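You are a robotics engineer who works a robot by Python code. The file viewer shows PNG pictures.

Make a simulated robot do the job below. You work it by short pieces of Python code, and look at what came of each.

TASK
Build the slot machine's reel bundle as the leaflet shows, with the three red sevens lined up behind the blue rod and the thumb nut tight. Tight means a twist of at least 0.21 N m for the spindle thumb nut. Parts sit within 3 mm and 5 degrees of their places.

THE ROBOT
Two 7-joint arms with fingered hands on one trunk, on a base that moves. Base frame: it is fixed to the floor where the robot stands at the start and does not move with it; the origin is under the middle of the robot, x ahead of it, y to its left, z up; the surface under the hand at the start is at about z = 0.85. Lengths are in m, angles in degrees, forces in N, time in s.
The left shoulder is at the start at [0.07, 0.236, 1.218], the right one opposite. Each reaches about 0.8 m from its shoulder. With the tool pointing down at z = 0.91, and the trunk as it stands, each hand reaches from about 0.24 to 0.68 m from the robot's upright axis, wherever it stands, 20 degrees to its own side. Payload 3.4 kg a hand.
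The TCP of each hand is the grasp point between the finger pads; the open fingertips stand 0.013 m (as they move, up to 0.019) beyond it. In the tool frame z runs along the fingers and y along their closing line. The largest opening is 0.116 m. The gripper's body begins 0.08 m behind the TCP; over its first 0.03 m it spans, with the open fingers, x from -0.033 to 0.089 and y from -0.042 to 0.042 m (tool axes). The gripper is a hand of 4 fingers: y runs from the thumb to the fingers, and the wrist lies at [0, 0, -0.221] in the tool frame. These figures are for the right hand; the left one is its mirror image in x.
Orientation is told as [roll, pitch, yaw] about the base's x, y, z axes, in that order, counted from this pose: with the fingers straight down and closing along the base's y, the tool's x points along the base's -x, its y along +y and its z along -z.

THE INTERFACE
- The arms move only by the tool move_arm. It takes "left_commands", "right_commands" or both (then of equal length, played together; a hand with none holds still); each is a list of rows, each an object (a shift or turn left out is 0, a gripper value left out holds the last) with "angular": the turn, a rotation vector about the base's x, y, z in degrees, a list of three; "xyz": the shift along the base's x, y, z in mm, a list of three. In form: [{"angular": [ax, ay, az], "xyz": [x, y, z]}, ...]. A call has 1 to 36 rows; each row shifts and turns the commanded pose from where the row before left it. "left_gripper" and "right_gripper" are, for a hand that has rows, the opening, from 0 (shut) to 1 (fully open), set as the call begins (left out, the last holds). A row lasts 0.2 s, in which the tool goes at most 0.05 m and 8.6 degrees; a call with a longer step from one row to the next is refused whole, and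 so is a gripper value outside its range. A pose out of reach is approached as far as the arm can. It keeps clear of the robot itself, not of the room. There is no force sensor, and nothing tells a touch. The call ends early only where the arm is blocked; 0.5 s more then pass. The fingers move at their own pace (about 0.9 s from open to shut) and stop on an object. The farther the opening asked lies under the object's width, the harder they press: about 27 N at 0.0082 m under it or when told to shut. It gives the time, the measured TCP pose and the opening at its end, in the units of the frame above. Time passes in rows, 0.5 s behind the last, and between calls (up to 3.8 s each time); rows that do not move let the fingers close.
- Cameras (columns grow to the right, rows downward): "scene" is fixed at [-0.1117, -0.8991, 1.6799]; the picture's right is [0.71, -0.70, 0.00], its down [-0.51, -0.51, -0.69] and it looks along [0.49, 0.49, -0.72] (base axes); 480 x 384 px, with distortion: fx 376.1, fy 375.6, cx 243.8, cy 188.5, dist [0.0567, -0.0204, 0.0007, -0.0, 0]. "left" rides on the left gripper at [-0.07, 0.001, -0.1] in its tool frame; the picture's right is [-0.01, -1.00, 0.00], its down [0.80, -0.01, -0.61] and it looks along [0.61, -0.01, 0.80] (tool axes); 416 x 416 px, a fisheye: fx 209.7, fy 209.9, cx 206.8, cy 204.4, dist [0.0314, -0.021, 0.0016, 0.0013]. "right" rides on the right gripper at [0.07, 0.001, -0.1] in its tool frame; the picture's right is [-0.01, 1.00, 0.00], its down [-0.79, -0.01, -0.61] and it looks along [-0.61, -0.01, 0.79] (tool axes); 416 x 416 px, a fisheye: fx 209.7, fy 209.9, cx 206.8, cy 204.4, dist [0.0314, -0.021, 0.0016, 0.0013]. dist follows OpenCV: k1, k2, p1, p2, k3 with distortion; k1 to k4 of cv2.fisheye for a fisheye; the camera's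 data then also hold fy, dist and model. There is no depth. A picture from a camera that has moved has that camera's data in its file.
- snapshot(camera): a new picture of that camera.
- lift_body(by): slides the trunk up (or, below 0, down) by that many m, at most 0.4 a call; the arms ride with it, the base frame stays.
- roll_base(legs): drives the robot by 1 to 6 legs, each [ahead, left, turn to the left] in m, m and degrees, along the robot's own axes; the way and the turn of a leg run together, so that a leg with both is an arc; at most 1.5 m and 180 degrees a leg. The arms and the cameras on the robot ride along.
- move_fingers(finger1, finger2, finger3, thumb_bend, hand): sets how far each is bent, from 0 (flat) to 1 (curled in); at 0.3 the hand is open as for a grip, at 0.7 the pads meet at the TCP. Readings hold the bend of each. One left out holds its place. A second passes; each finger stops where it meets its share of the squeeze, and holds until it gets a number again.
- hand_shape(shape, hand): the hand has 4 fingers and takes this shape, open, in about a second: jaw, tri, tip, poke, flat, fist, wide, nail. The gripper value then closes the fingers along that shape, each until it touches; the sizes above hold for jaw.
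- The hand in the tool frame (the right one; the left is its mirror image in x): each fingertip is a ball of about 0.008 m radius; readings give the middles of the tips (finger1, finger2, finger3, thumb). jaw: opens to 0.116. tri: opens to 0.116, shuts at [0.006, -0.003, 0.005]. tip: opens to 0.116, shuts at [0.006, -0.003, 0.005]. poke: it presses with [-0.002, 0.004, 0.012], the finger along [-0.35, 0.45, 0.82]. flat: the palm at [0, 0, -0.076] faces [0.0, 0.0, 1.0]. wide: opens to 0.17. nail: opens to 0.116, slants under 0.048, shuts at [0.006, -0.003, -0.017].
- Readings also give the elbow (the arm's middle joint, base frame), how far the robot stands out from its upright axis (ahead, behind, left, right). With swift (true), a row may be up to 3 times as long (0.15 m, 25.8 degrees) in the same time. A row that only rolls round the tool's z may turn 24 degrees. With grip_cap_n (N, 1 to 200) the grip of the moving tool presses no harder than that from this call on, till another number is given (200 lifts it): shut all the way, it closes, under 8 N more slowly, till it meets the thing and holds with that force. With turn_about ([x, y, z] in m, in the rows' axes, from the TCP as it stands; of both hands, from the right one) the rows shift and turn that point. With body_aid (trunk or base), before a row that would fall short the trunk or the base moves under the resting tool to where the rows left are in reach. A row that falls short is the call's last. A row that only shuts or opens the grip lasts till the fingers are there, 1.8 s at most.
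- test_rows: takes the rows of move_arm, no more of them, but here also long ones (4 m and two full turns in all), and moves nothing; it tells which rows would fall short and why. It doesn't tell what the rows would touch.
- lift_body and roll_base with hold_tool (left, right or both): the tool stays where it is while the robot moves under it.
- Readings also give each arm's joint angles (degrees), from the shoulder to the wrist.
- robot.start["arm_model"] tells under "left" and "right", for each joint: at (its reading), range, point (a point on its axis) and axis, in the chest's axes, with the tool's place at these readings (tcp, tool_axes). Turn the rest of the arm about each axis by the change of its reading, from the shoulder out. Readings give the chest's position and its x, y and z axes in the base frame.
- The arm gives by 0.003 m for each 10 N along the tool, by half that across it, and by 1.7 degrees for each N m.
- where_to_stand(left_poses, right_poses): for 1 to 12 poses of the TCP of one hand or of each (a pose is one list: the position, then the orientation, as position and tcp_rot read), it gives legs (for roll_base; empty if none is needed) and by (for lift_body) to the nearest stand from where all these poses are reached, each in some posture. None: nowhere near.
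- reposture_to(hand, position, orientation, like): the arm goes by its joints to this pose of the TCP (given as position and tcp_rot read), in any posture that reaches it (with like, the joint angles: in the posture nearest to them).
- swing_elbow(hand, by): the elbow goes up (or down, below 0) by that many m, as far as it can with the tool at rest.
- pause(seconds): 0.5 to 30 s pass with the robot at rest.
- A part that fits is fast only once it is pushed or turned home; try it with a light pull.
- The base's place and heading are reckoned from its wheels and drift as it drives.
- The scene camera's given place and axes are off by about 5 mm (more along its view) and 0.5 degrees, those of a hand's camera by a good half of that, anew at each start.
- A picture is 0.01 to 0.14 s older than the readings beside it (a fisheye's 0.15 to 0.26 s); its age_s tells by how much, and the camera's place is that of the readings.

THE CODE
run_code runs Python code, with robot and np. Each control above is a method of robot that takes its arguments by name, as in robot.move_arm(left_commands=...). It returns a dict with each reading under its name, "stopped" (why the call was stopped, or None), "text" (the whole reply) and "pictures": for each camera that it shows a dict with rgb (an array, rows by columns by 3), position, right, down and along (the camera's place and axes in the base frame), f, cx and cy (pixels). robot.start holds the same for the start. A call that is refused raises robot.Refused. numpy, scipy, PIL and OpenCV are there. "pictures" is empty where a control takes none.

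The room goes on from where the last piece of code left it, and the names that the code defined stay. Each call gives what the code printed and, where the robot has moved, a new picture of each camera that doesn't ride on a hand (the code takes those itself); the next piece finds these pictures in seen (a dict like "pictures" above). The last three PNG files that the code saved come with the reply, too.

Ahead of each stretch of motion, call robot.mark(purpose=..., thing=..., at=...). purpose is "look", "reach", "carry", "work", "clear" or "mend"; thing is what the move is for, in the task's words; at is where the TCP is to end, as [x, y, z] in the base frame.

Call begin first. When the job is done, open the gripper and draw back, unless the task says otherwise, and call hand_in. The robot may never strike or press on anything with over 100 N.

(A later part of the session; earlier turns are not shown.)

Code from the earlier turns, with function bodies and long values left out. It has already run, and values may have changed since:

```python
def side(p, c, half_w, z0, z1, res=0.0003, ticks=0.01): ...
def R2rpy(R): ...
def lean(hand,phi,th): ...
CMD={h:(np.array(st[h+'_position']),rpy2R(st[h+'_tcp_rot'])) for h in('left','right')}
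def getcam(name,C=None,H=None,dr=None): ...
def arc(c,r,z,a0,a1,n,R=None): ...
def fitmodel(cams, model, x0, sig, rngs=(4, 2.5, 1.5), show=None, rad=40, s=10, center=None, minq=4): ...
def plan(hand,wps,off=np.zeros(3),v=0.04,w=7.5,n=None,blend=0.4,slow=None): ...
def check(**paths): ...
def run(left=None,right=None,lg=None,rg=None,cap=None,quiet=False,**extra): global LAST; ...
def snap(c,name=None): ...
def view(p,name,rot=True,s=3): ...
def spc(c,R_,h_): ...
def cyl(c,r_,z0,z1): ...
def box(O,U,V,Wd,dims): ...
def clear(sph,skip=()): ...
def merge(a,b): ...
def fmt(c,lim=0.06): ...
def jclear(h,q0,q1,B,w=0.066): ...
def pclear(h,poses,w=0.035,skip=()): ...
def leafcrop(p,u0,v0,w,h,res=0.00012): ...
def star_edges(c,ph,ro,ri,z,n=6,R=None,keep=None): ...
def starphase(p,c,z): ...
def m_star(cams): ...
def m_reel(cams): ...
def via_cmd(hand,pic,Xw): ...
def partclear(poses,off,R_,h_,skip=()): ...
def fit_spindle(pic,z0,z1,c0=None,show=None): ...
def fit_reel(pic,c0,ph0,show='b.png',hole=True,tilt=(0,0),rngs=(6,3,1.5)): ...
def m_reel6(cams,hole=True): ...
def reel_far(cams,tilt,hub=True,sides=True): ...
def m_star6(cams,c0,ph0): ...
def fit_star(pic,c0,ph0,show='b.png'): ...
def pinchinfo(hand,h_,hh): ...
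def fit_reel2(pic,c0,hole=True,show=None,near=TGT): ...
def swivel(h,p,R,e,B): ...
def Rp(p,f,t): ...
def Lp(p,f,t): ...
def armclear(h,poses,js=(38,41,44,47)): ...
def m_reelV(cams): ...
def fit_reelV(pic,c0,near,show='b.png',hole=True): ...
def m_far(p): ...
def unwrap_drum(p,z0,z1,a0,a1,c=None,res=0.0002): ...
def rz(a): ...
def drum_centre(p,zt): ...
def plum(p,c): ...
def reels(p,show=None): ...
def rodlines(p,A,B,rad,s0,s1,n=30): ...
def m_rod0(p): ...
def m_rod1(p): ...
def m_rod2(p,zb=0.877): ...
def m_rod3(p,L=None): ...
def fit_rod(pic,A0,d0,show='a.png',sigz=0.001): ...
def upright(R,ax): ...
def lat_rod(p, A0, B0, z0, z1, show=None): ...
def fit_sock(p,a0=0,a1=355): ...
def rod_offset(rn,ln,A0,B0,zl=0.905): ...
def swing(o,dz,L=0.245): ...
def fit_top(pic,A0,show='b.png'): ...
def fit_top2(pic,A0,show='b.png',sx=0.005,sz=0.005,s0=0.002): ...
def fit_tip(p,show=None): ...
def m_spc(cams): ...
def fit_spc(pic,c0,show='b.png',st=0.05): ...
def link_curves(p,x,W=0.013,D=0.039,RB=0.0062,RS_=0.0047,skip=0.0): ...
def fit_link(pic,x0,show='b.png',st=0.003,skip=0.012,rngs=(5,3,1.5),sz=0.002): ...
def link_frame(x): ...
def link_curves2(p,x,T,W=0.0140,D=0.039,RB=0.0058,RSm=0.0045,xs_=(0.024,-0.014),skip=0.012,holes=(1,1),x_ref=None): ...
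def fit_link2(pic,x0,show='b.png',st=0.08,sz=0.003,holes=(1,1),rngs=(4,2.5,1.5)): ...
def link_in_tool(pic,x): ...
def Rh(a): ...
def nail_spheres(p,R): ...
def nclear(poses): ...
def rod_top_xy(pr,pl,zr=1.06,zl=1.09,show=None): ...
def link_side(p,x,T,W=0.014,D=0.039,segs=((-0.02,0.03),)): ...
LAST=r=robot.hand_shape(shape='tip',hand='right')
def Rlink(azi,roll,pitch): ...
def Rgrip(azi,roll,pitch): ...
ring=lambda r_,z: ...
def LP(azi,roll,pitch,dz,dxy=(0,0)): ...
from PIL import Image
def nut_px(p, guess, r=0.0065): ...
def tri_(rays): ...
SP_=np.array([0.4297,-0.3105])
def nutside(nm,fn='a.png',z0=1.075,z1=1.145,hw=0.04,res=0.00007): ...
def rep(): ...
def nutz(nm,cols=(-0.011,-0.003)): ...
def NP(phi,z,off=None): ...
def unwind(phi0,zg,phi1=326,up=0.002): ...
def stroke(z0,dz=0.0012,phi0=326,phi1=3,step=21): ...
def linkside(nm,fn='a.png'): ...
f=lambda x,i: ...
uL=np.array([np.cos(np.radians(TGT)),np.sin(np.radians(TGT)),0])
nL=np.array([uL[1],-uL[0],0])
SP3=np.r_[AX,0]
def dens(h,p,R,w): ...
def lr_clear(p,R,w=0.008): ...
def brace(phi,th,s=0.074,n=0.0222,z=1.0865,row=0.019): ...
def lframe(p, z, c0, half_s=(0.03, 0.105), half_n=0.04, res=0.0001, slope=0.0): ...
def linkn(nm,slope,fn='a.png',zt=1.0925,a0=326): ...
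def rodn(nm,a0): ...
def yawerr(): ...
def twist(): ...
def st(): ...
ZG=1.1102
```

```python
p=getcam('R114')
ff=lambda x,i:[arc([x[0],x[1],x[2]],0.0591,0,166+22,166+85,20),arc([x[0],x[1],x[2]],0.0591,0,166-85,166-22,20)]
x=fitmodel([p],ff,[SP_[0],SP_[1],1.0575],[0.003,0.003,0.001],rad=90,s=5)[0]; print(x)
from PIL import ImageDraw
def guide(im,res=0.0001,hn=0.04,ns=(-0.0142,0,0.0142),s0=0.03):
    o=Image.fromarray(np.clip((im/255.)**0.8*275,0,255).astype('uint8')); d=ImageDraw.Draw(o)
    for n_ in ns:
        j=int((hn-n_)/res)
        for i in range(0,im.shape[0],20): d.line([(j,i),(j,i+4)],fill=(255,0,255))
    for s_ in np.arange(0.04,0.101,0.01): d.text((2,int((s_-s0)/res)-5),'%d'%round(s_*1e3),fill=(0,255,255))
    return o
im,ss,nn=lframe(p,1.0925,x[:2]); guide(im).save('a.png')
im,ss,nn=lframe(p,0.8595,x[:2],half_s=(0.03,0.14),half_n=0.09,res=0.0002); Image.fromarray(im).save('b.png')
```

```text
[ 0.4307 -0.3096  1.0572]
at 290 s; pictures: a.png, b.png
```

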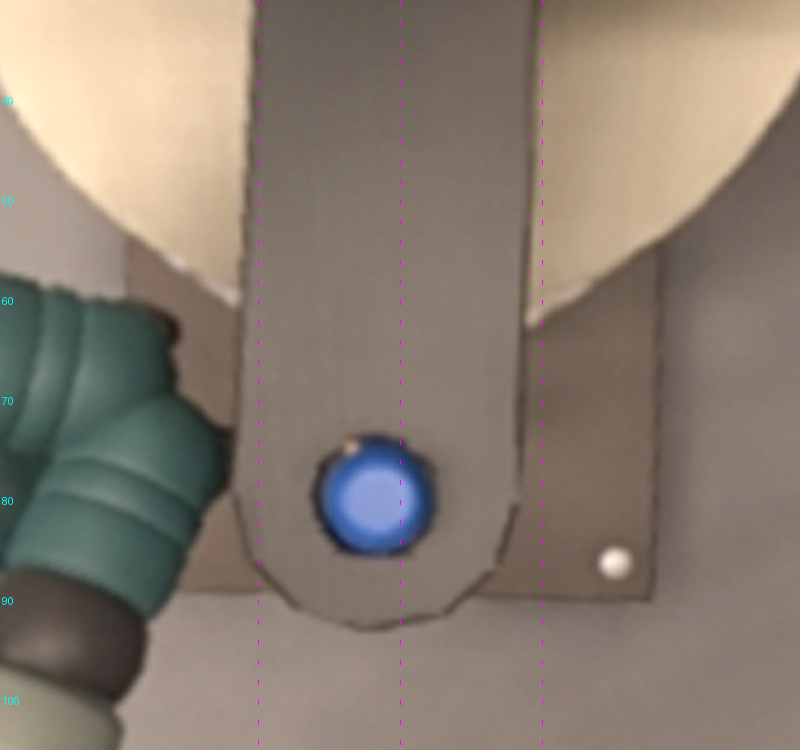

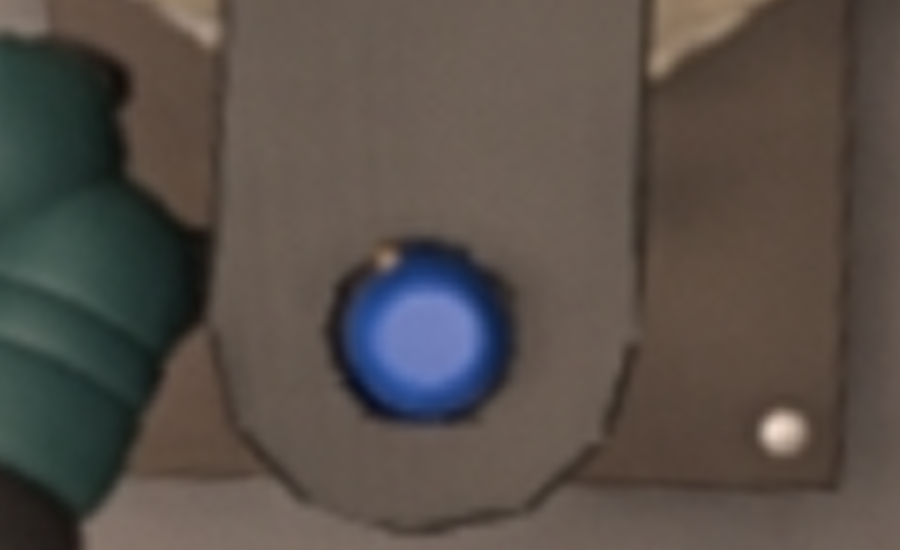

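```python
snap('right','R115'); p=getcam('R115')
x=fitmodel([p],ff,[SP_[0],SP_[1],1.0575],[0.003,0.003,0.001],rad=90,s=5)[0]; print(x)
im,ss,nn=lframe(p,1.0925,x[:2]); guide(im).save('a.png')
run(right=[NP(f_,ZG-0.0002*(326-f_)/40) for f_ in (159,148,137,131)],quiet=True); st()
snap('left','L116'); snap('right','R116')
side(getcam('L116'),SP3[:2]+uL[:2]*0.05+nL[:2]*0.014,0.06,1.06,1.12,0.0001).save('b.png')
view(getcam('R116'),'c.png')
print(LAST['left_position'],LAST['left_tcp_rot'],LAST['left_fingertips'])
```

```text
[ 0.4307 -0.3096  1.0572]
yaw err [ 0.28 -0.02  0.3 ] pair shift -0.4 tips y [6.9, 9.4, -9.5, -7.8] j7 34.6 [0.4308, -0.3096, 1.1066] None
[0.3648, -0.2522, 1.0792] [-0.1, 54.8, 104.7] [[-0.0195, 0.0077, 0.004], [0.019, 0.0049, 0.0053], [0.019, -0.0046, 0.0053], [-0.0189, -0.0027, 0.0031]]
at 292 s; pictures: scene, a.png, b.png, c.png
```

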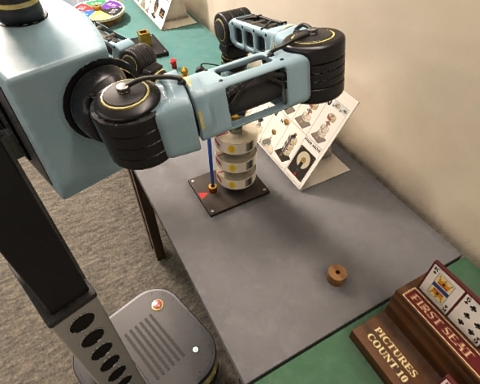

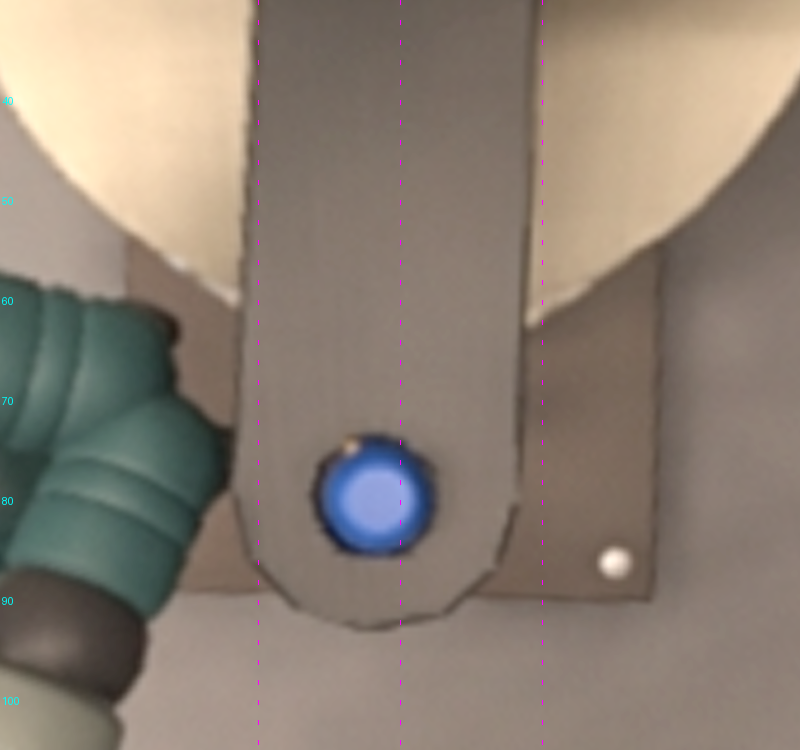

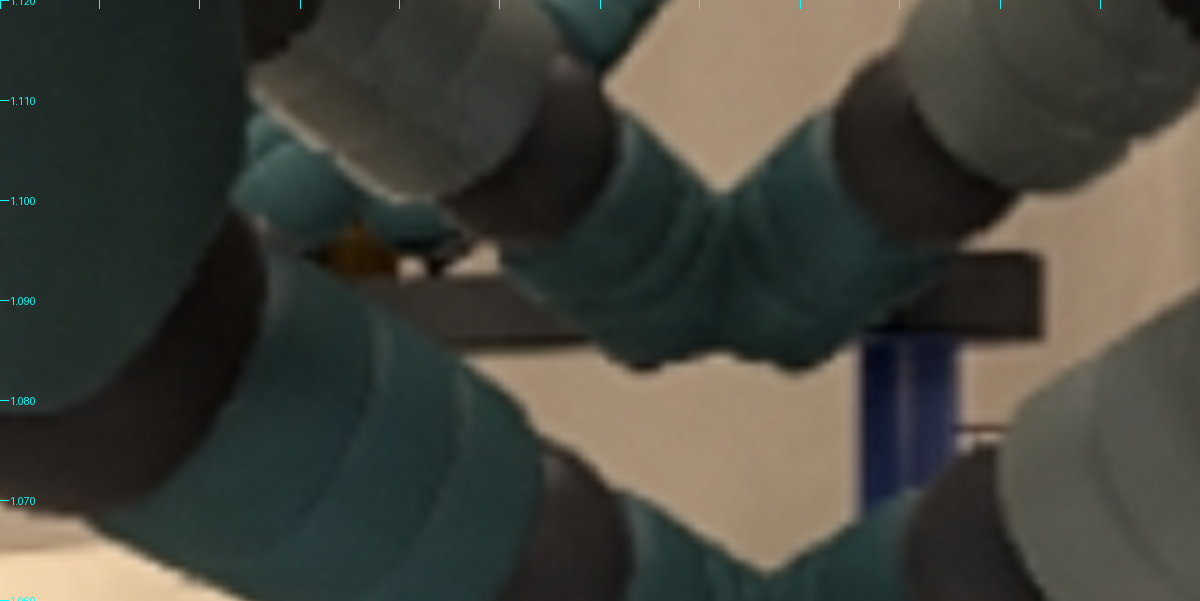

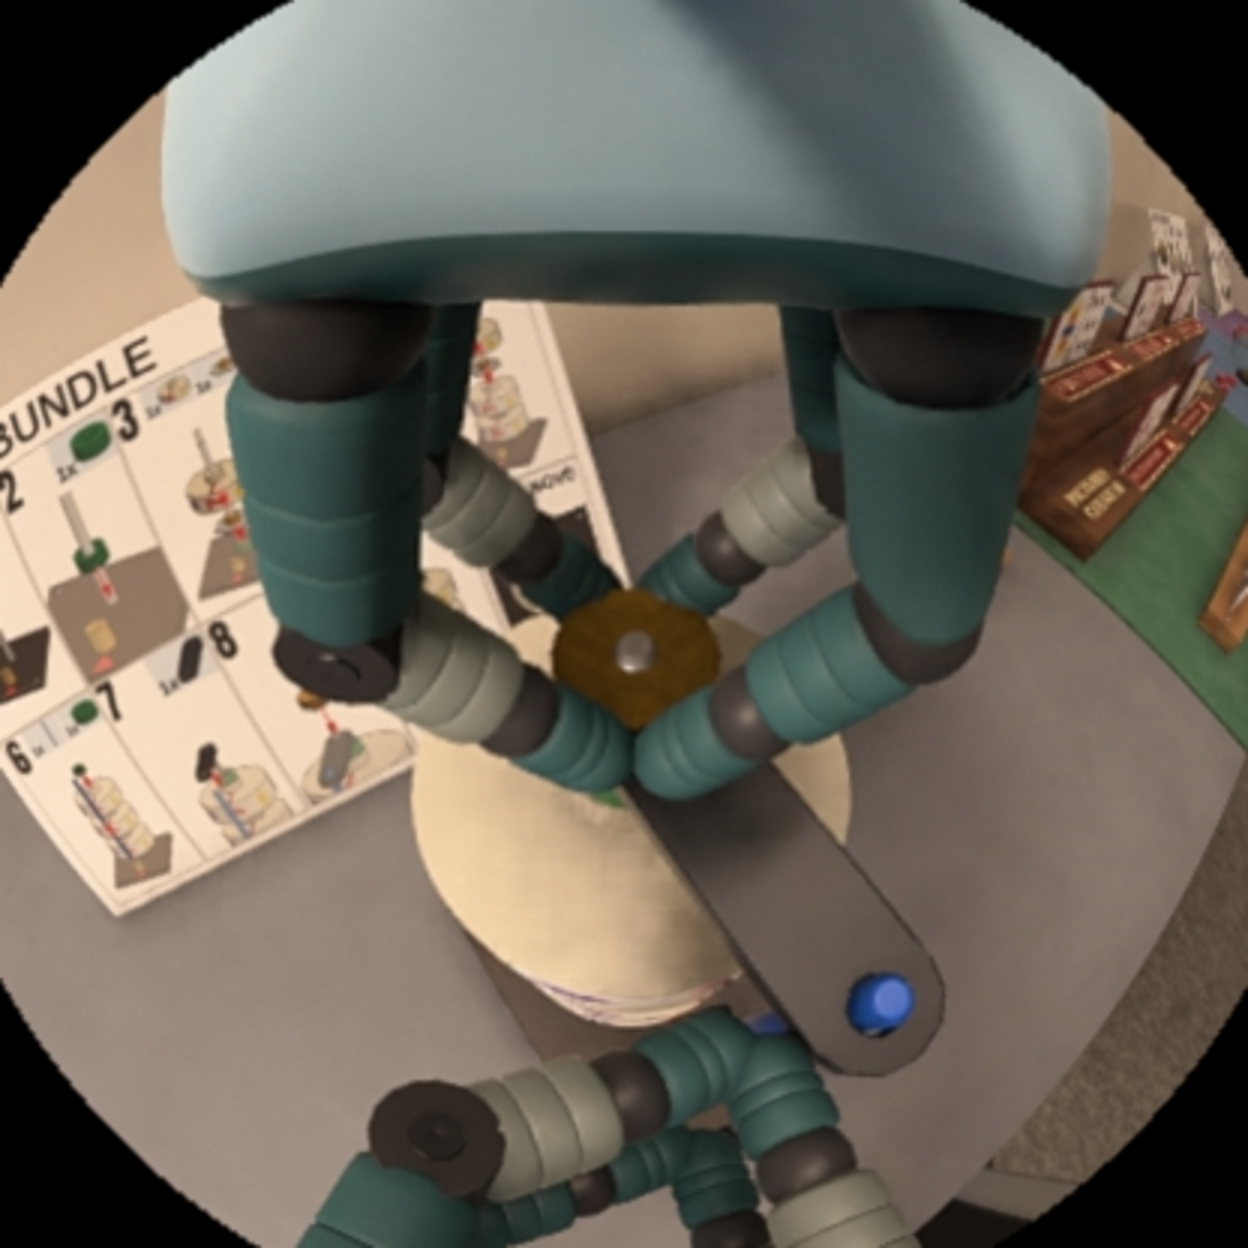

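```python
ZT=ZG-0.001
run(right=[NP(f_,ZT) for f_ in (126,119,113,111,111)],quiet=True); st()
snap('left','L117'); snap('right','R117')
side(getcam('L117'),SP3[:2]+uL[:2]*0.05+nL[:2]*0.014,0.06,1.06,1.12,0.0001).save('b.png')
view(getcam('R117'),'c.png')
print(LAST['left_position'],LAST['left_tcp_rot'],LAST['left_fingertips'],LAST['right_opening'])
```

```text
yaw err [0.13 0.48 0.7 ] pair shift -2.7 tips y [6.9, 10.2, -8.1, -10.2] j7 54.0 [0.431, -0.31, 1.1068] None
[0.3648, -0.2519, 1.0792] [0.0, 54.8, 104.7] [[-0.0195, 0.0077, 0.004], [0.019, 0.0049, 0.0053], [0.019, -0.0046, 0.0053], [-0.0189, -0.0027, 0.0031]] 0.0094
at 293 s; pictures: scene, b.png, c.png
```

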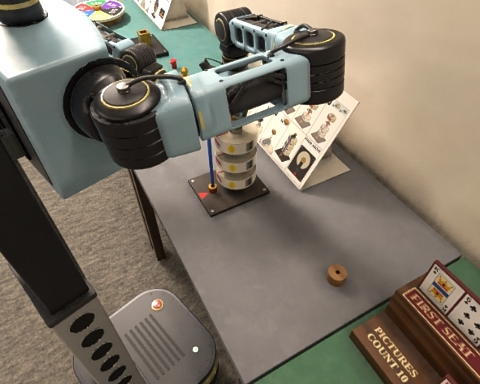

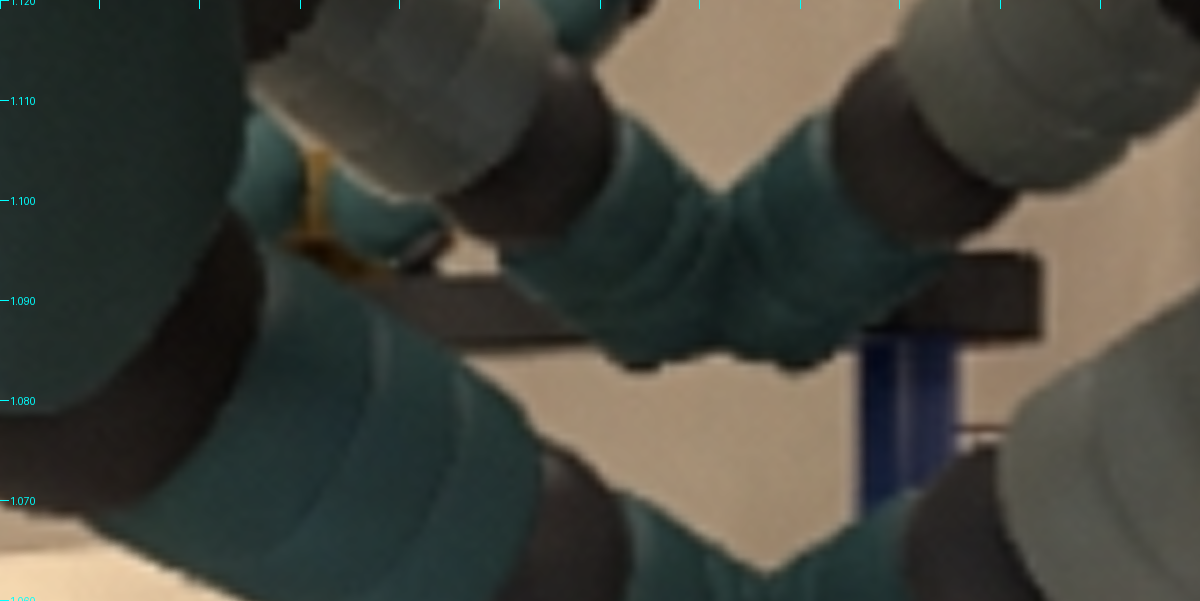

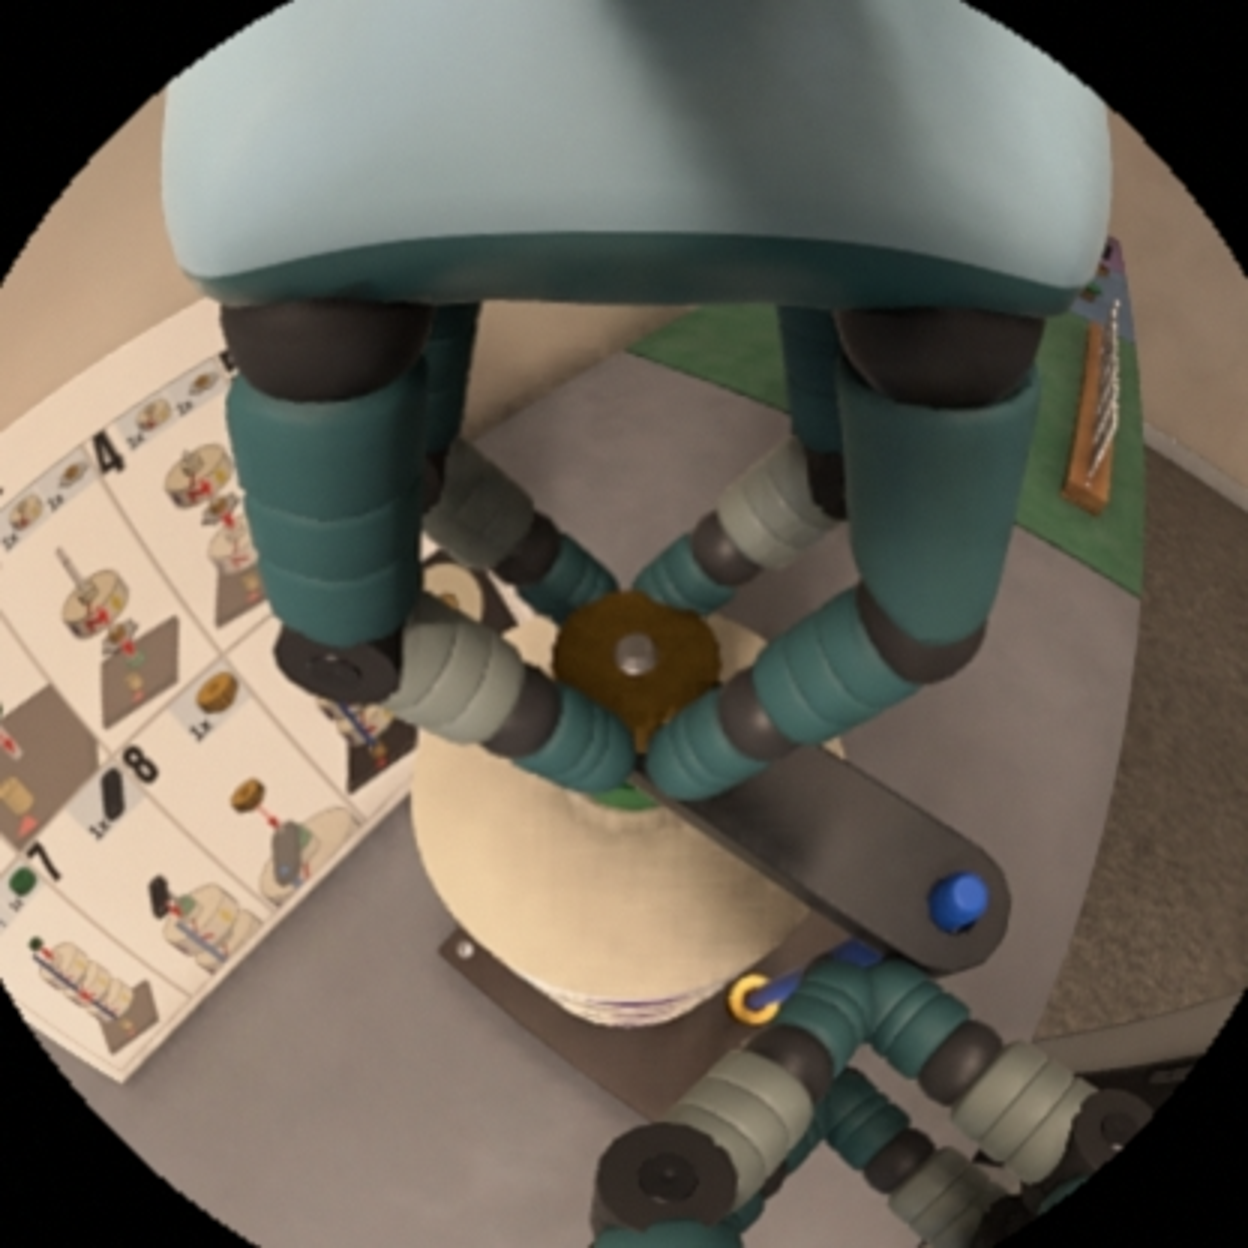

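```python
run(right=[NP(f_,ZT) for f_ in (107,103,100,99,99)],quiet=True); st()
snap('left','L118'); snap('right','R118')
side(getcam('L118'),SP3[:2]+uL[:2]*0.05+nL[:2]*0.014,0.06,1.06,1.12,0.0001).save('b.png')
view(getcam('R118'),'c.png')
print(LAST['left_position'],LAST['left_tcp_rot'],LAST['left_fingertips'],LAST['right_opening'],LAST['right_fingertips'])
```

```text
yaw err [-0.02  0.1   1.  ] pair shift -3.0 tips y [6.3, 10.2, -6.8, -8.8] j7 65.9 [0.4311, -0.3101, 1.1066] None
[0.3648, -0.2522, 1.0783] [0.0, 54.8, 104.7] [[-0.0195, 0.0077, 0.004], [0.019, 0.0049, 0.0053], [0.019, -0.0046, 0.0053], [-0.0189, -0.0027, 0.0031]] 0.0082 [[0.0187, 0.0063, 0.0019], [-0.0188, 0.0102, 0.0033], [-0.0192, -0.0068, 0.0029], [0.0198, -0.0088, 0.0023]]
at 295 s; pictures: scene, b.png, c.png
```

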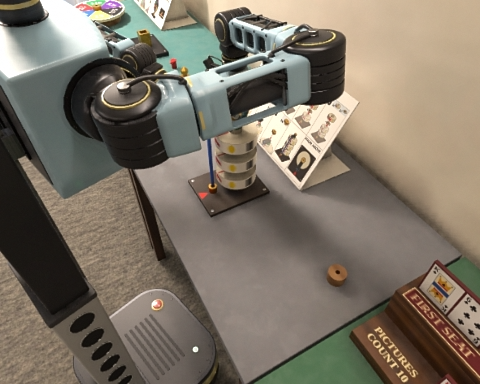

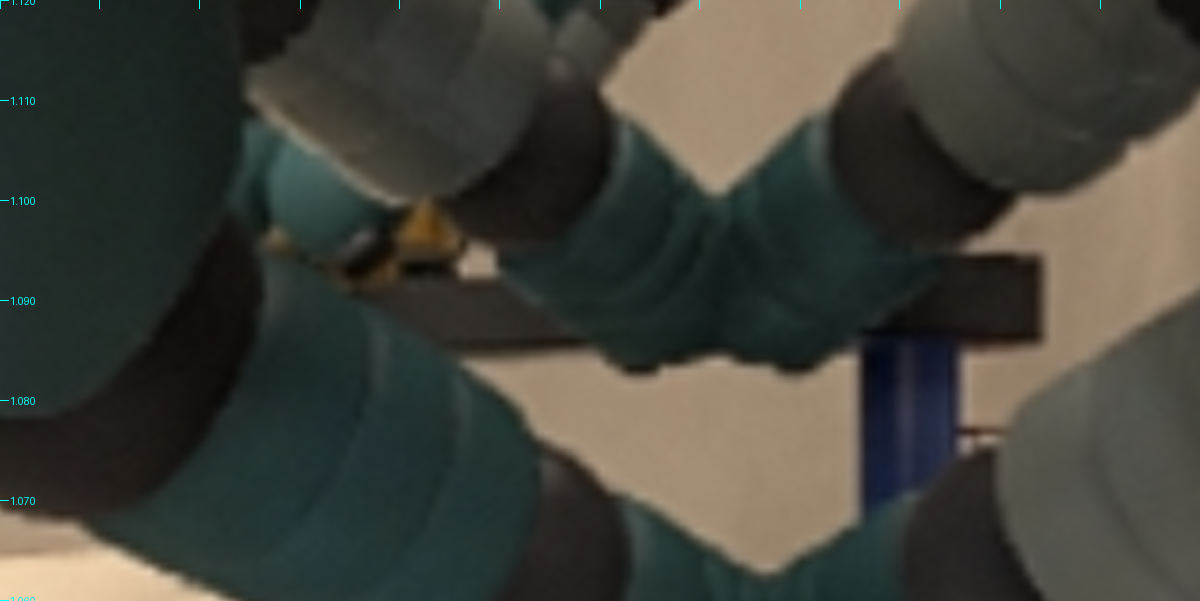

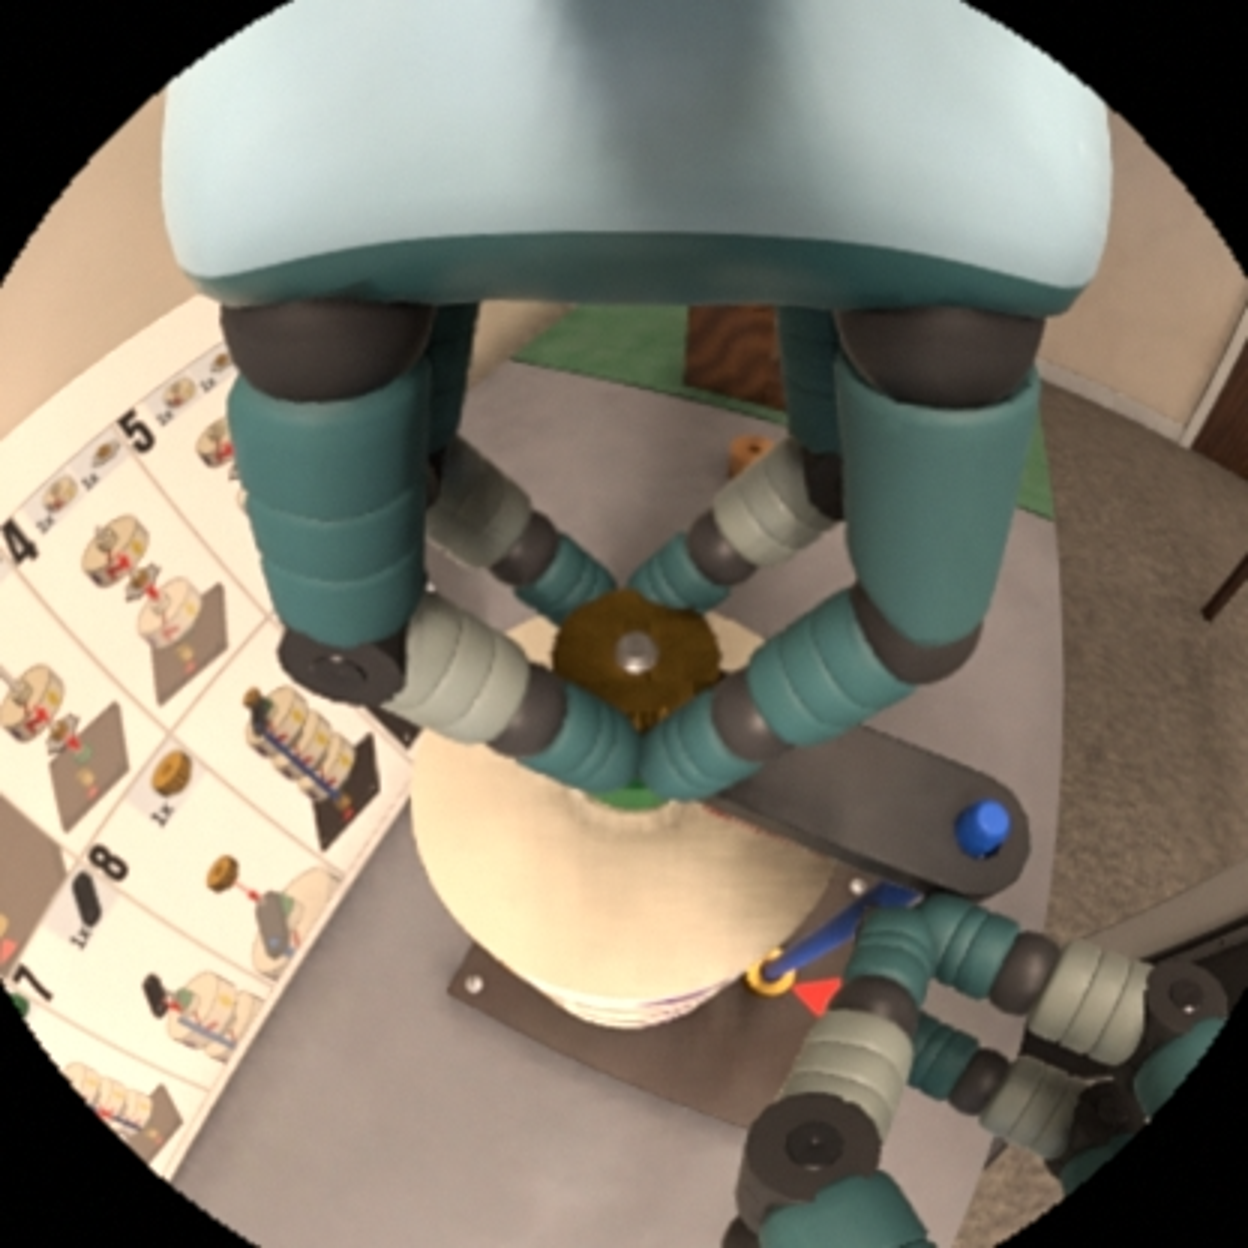

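```python
robot.mark(purpose='clear',thing='thumb nut',at=[0.40,-0.42,1.19])
run(right=[NP(99,ZT+dz) for dz in (0.001,0.0022,0.0032,0.004)],rg=0.34,cap=200,quiet=True); st()
snap('left','L119'); snap('right','R119')
side(getcam('L119'),SP3[:2]+uL[:2]*0.05+nL[:2]*0.014,0.06,1.06,1.12,0.0001).save('b.png')
view(getcam('R119'),'c.png')
print(LAST['left_position'],LAST['left_tcp_rot'],LAST['right_opening'])
```

```text
yaw err [0.08 0.11 0.1 ] pair shift 0.2 tips y [28.4, 27.8, -28.1, -28.3] j7 66.7 [0.4308, -0.3106, 1.1105] None
[0.3648, -0.2526, 1.0781] [0.0, 54.8, 104.7] 0.0403
at 297 s; pictures: scene, b.png, c.png
```

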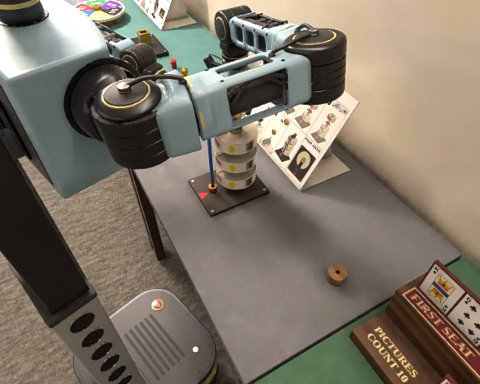

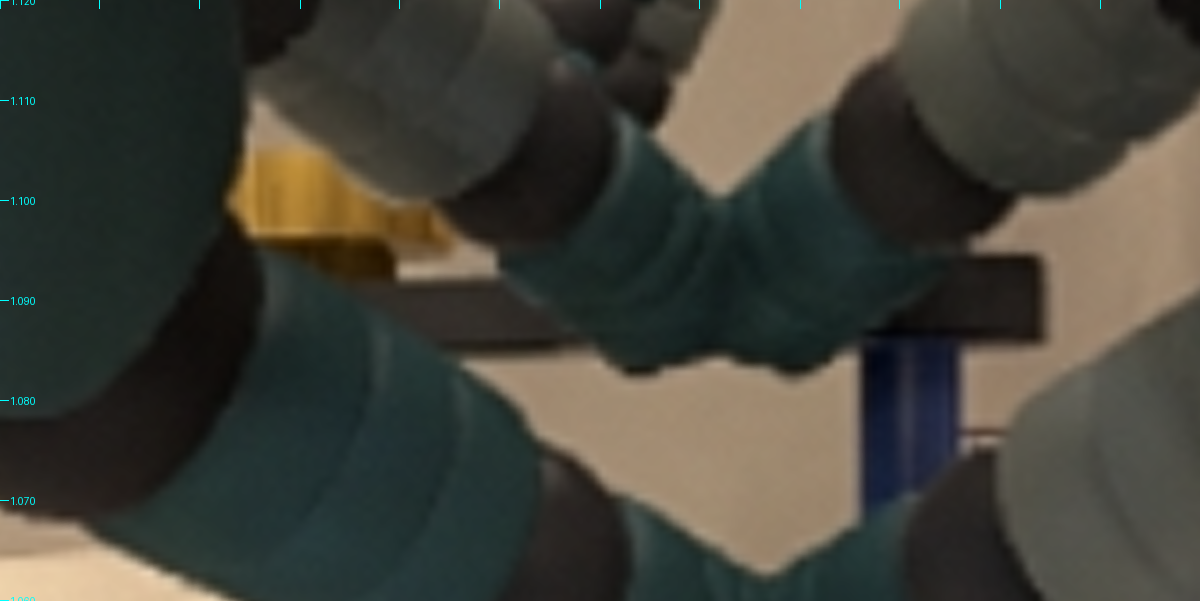

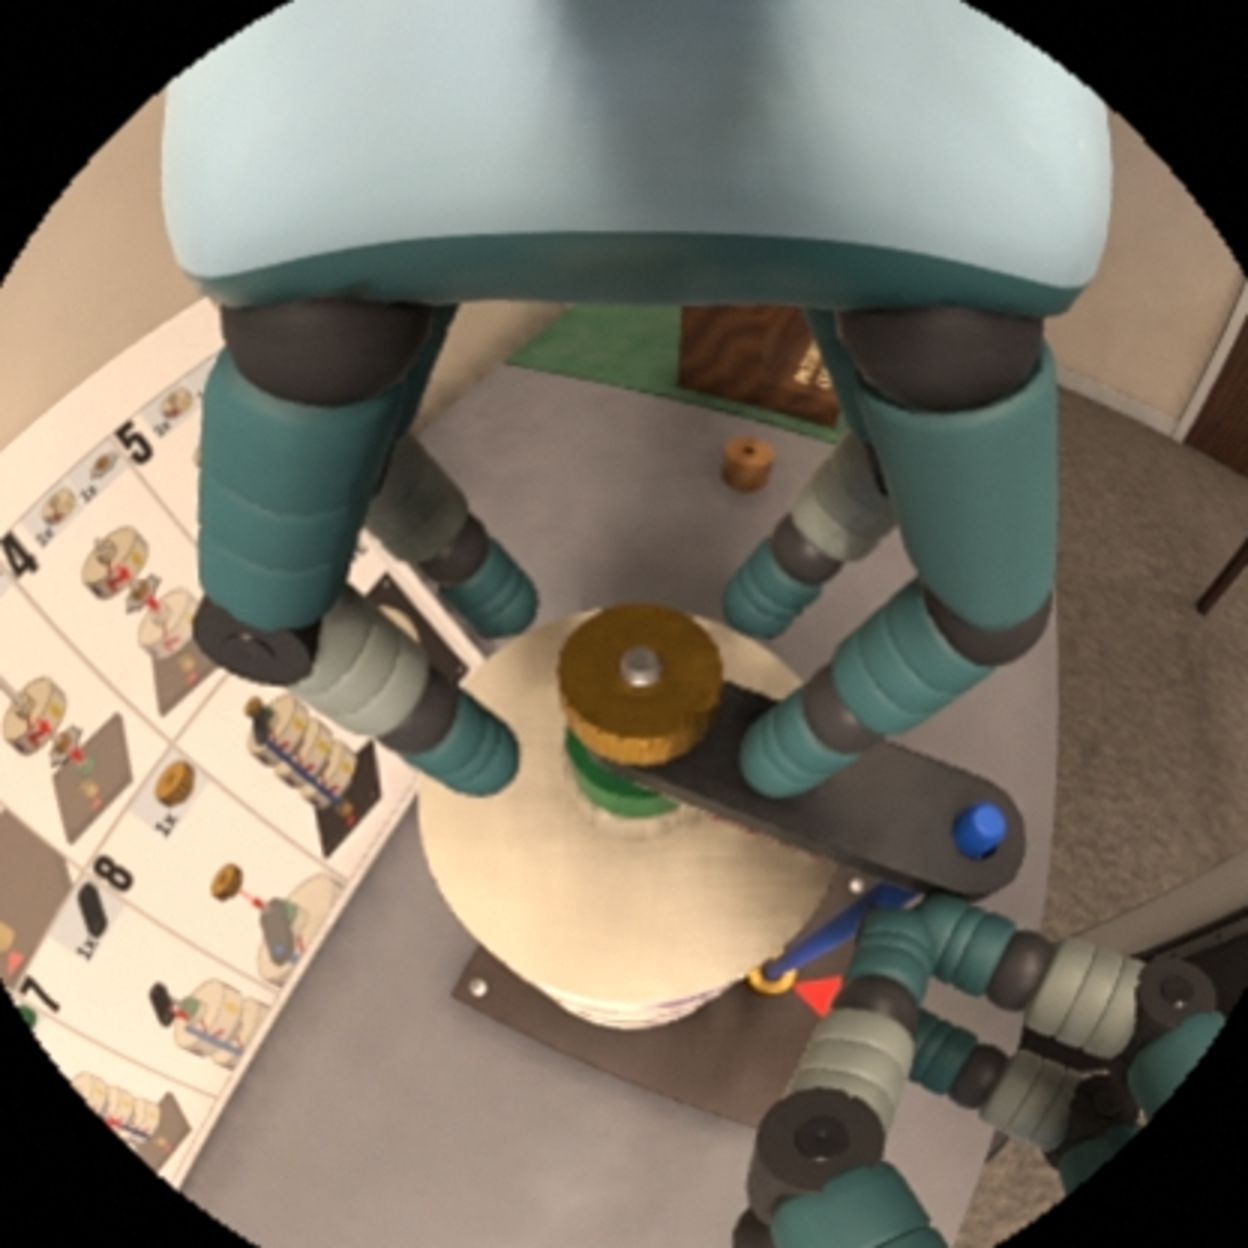

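```python
pL0,RL0=CMD['left']; pR0,RR0=CMD['right']
back=np.array([np.cos(np.radians(88)),np.sin(np.radians(88)),0])
pr1=plan('right',[(pR0+[0,0,0.035],lean('right',108,0)),(np.array([0.395,-0.335,1.165]),lean('right',150,0))],v=0.025,w=8,slow=((0.02,0.010),(0.01,0.02)))
pl1=plan('left',[(pL0+back*0.055+[0,0,0.008],lean('left',100,52))],n=len(pr1),slow=((0.01,0.005),(0.01,0.02)))
print(len(pr1),check(left=pl1,right=pr1)); print(pclear('right',pr1,w=0.03)); print(pclear('left',pl1,w=0.008))
for a,b in zip(pl1,pr1): print(np.round(a[0],4),np.round(b[0],4),np.round(R2rpy(b[1])[2]))
```

```text
10 every row is in reach
spindle 18 (tip), hub 25 (tip), rod 33 (tip), stack 47 (tip)
rod 9 (tip), stack 21 (tip), hub 43 (tip), spindle 56 (tip)
[ 0.3661 -0.2519  1.078 ] [ 0.4304 -0.3091  1.1179] -80.0
[ 0.3662 -0.2491  1.0784] [ 0.4304 -0.3091  1.127 ] -77.0
[ 0.3663 -0.2461  1.0788] [ 0.4303 -0.3092  1.1366] -75.0
[ 0.3664 -0.2433  1.0792] [ 0.4261 -0.3122  1.1474] -70.0
[ 0.3665 -0.2395  1.0798] [ 0.4221 -0.3152  1.1514] -63.0
[ 0.3667 -0.2343  1.0805] [ 0.4166 -0.3192  1.1548] -56.0
[ 0.367  -0.2268  1.0816] [ 0.4104 -0.3237  1.1577] -48.0
[ 0.3673 -0.2164  1.0831] [ 0.4042 -0.3283  1.1606] -41.0
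[ 0.3678 -0.2043  1.0849] [ 0.398  -0.3328  1.1636] -34.0
[ 0.368  -0.1985  1.0857] [ 0.395 -0.335  1.165] -30.0
at 297 s; pictures: scene
```

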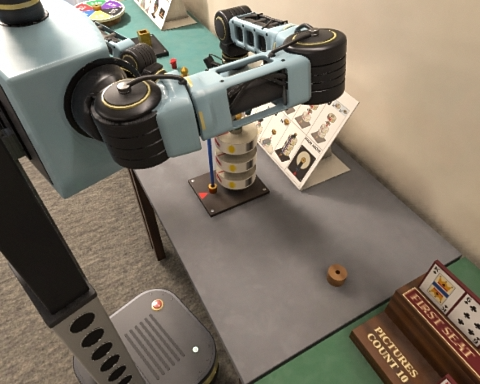

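```python
e=np.r_[SP3[:2]+uL[:2]*0.11,1.165]
pr1=plan('right',[(pR0+[0,0,0.042],lean('right',110,0)),(e,lean('right',164.6,0))],v=0.03,w=8,slow=((0.02,0.010),(0.01,0.012)))
pl1=plan('left',[(pL0+back*0.075+[0,0,0.008],lean('left',95,50))],n=len(pr1),slow=((0.01,0.005),(0.01,0.02)))
c=check(left=pl1,right=pr1); print(len(pr1),c); print(pclear('right',pr1,w=0.03)); print(pclear('left',pl1,w=0.008))
md=min(np.linalg.norm(a[0]-b[0])-a[1]-b[1] for (pa,Ra),(pb,Rb) in zip(pl1,pr1) for a in dens('left',pa,Ra,0.008) for b in dens('right',pb,Rb,0.03)); print('hand to hand',md)
if c.startswith('every') and md>0.015:
    robot.mark(purpose='clear',thing='reel bundle',at=[float(v) for v in e])
    run(left=pl1,right=pr1)
    snap('left','L120'); snap('right','R120')
    view(getcam('L120'),'a.png'); view(getcam('R120'),'b.png')
```

```text
12 every row is in reach
spindle 18 (tip), hub 25 (tip), rod 33 (tip), stack 47 (tip)
rod 9 (tip), stack 21 (tip), hub 43 (tip), spindle 56 (tip)
hand to hand 0.0273267356570802
left rows 12 err mm [-1.8  1.3  0.2] deg [-0.2 -0.2 -0.1] open 0.0 q [62.4, 72.4, -89.5, 125.5, 107.6, -34.5, -144.2] chest z 1.3725
right rows 12 err mm [ 1.9 -1.2 -1.8] deg [-0.  -0.1  0. ] open 0.0403 q [98.9, 22.8, -95.1, 120.3, 96.1, -84.4, 22.1] chest z 1.3725
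at 300 s; pictures: scene, a.png, b.png
```

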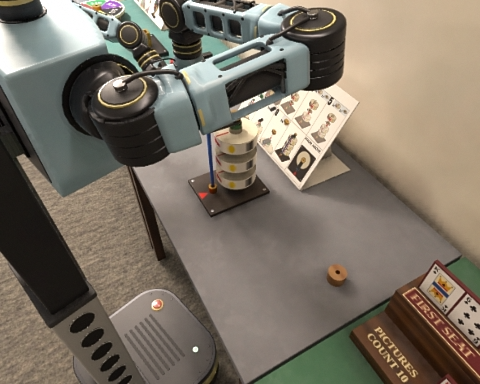

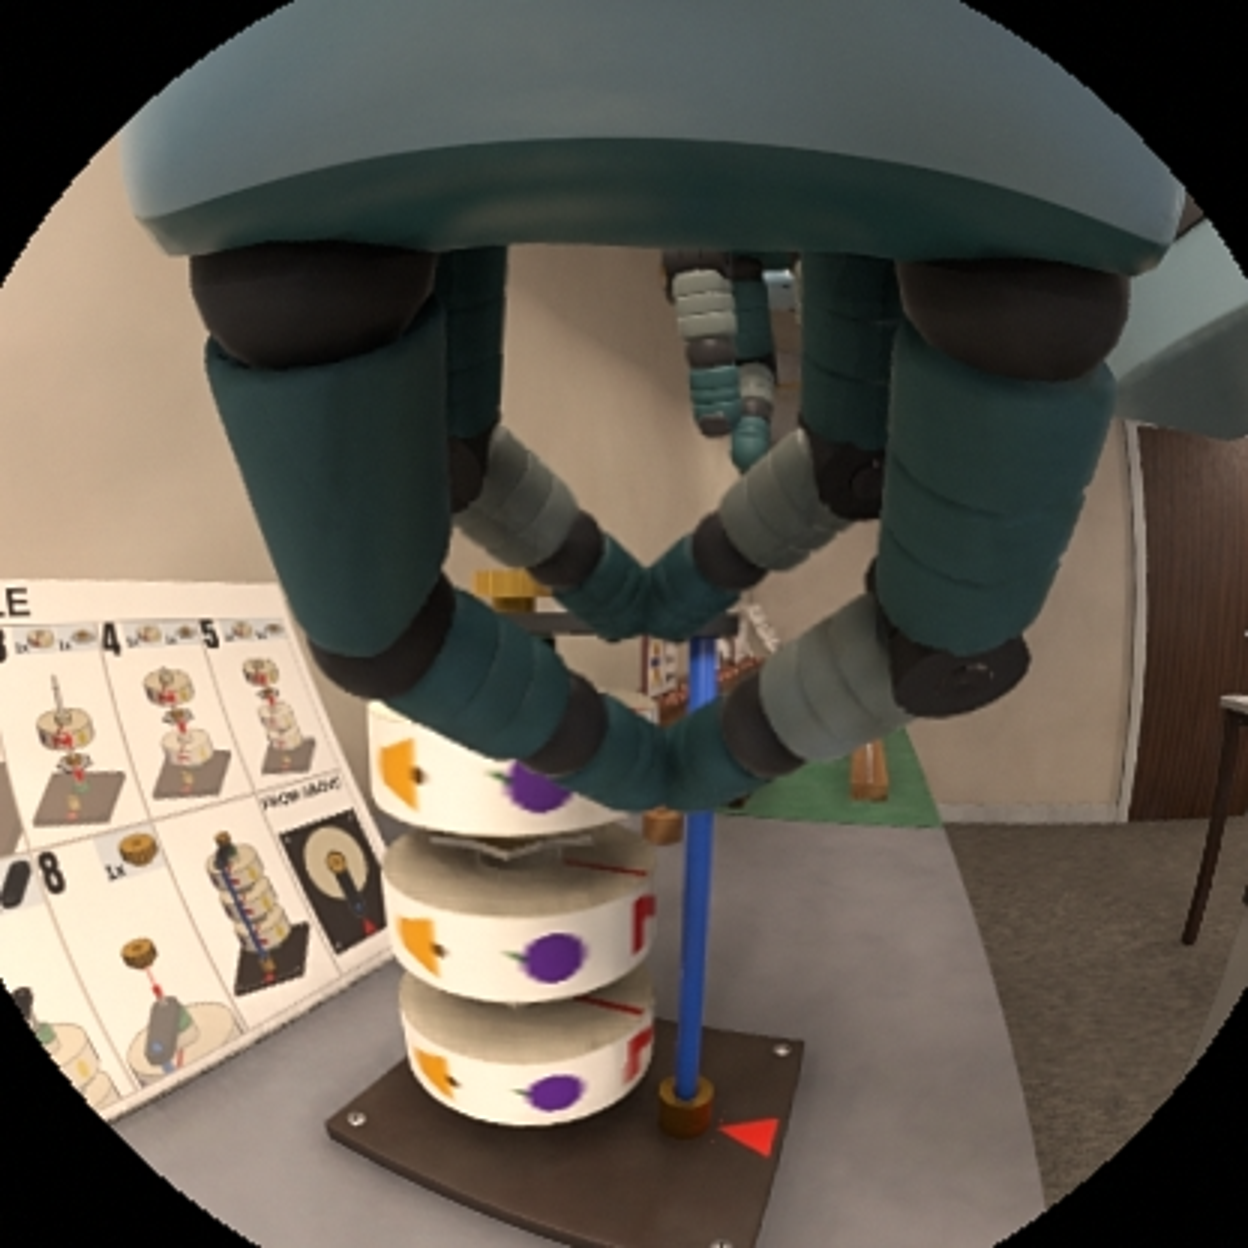

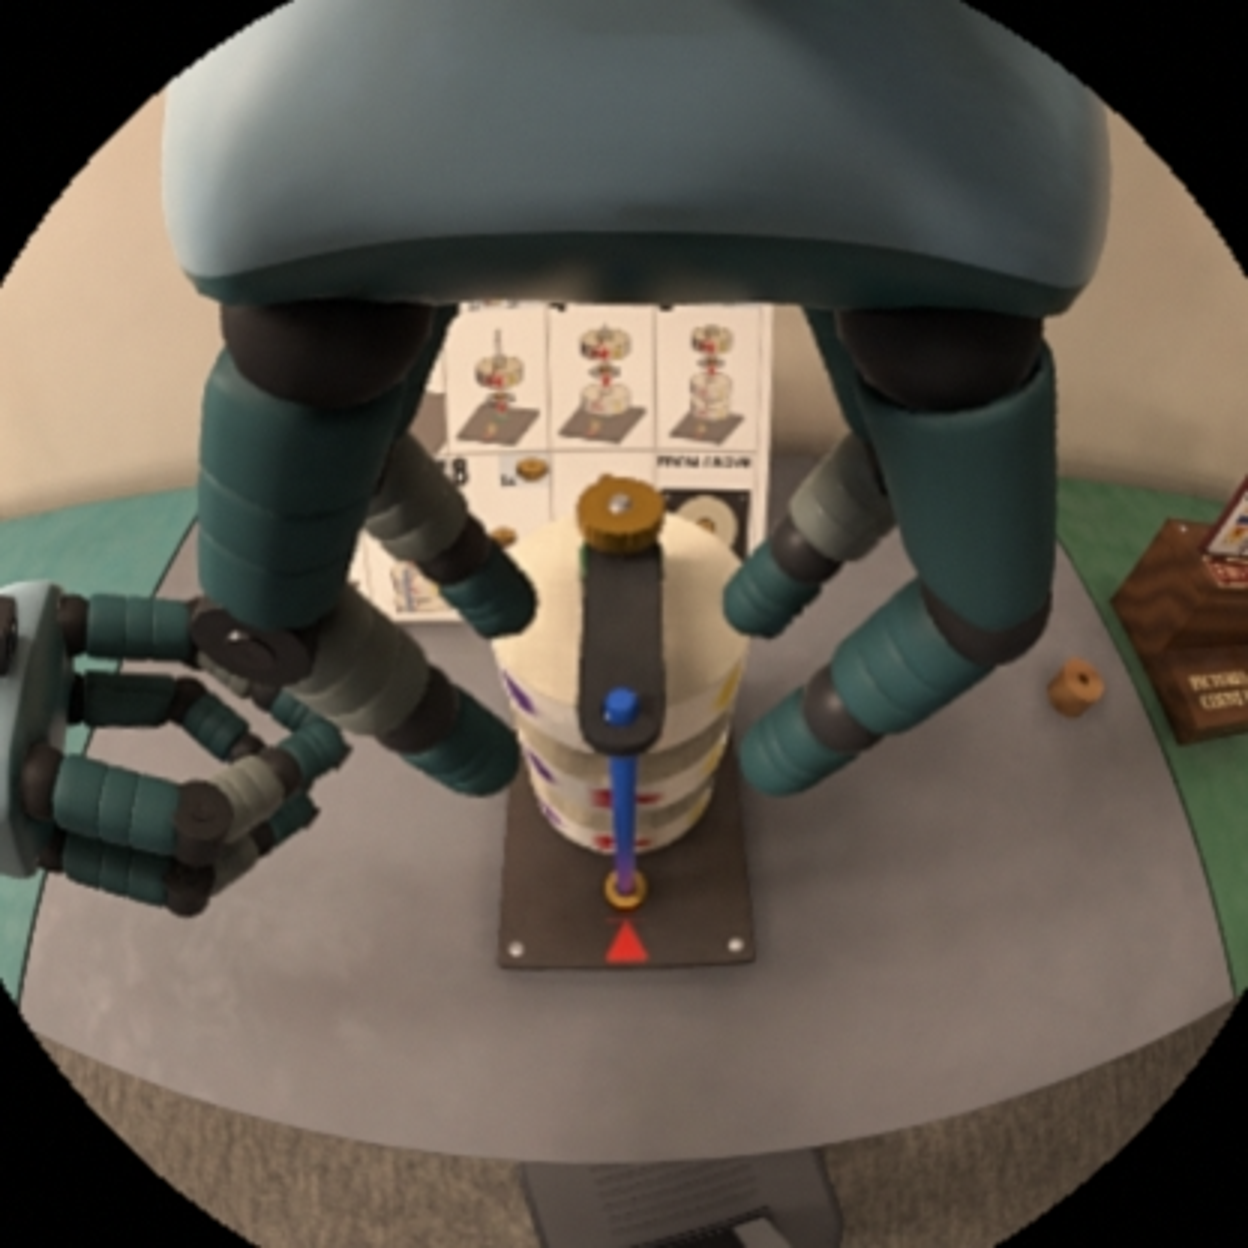

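```python
er=np.array([0.285,-0.47,1.13])
pr2=plan('right',[(np.array([0.305,-0.37,1.165]),lean('right',195,0),0.5),(er,lean('right',226,0))],v=0.035,w=7.5,slow=((0.02,0.015),(0.02,0.015)))
pl2=plan('left',[Lp((0.425,-0.125,1.075),82,43)],n=len(pr2))
c=check(left=pl2,right=pr2); print(len(pr2),c); a=pclear('right',pr2,w=0.066); b=pclear('left',pl2,w=0.066); print(a); print(b); armclear('right',pr2)
```

```text
11 right hand would fall short: row 9, 10 (row 9: joint 4 at its end (1 is at the shoulder); short by 0.011 m and 3.0 degrees; the last pose is in reach with the trunk moved by -0.1 m; with body_aid the robot looks for a place from which the rows are in reach)
left fingertips at the last pose, as now bent (base frame): [[0.419, -0.112, 1.059], [0.417, -0.141, 1.084], [0.427, -0.142, 1.084], [0.428, -0.113, 1.06]]
right fingertips at the last pose, as now bent (base frame): [[0.253, -0.465, 1.124], [0.279, -0.438, 1.124], [0.319, -0.477, 1.123], [0.293, -0.504, 1.123]]


 swivel 38 
 swivel 41 
 swivel 44 
 swivel 47
at 300 s; pictures: scene
```

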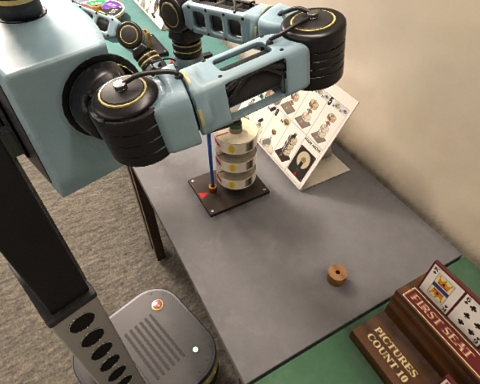

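```python
er=np.array([0.335,-0.49,1.13])
pr2=plan('right',[(np.array([0.32,-0.38,1.165]),lean('right',198,0),0.5),(er,lean('right',240,0))],v=0.035,w=7.8,slow=((0.02,0.015),(0.02,0.015)))
pl2=plan('left',[Lp((0.425,-0.125,1.075),82,43)],n=len(pr2))
c=check(left=pl2,right=pr2); print(len(pr2),c); print(pclear('right',pr2,w=0.066)); print(pclear('left',pl2,w=0.066))
if c.startswith('every'):
    robot.mark(purpose='clear',thing='reel bundle',at=[float(v) for v in er])
    run(left=pl2,right=pr2,lg=1.0,rg=1.0,cap=200)
    snap('left','L121'); snap('right','R121')
    view(getcam('L121'),'a.png'); view(getcam('R121'),'b.png')
    print(reels(getcam('L121')))
```

```text
12 every row is in reach
rod 57 (tip)

left rows 12 err mm [-2.2  0.2  0.9] deg [ 0.1 -0.2  0.1] open 0.1156 q [68.0, 64.4, -87.1, 104.3, 118.6, -57.1, -164.2] chest z 1.3698
right rows 12 err mm [ 2.  -1.7 -1. ] deg [0.2 0.1 0. ] open 0.1155 q [94.9, 70.6, -99.2, 136.6, 87.9, -85.6, -84.2] chest z 1.3698
[ 0.4303 -0.3131  0.9243] plum 113.4
[ 0.4302 -0.3136  0.9906] plum 115.8
[ 0.4307 -0.3131  1.057 ] plum 114.1
[np.float64(113.43909687644428), np.float64(115.77950591300565), np.float64(114.10030611245683)]
at 304 s; pictures: scene, a.png, b.png
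```

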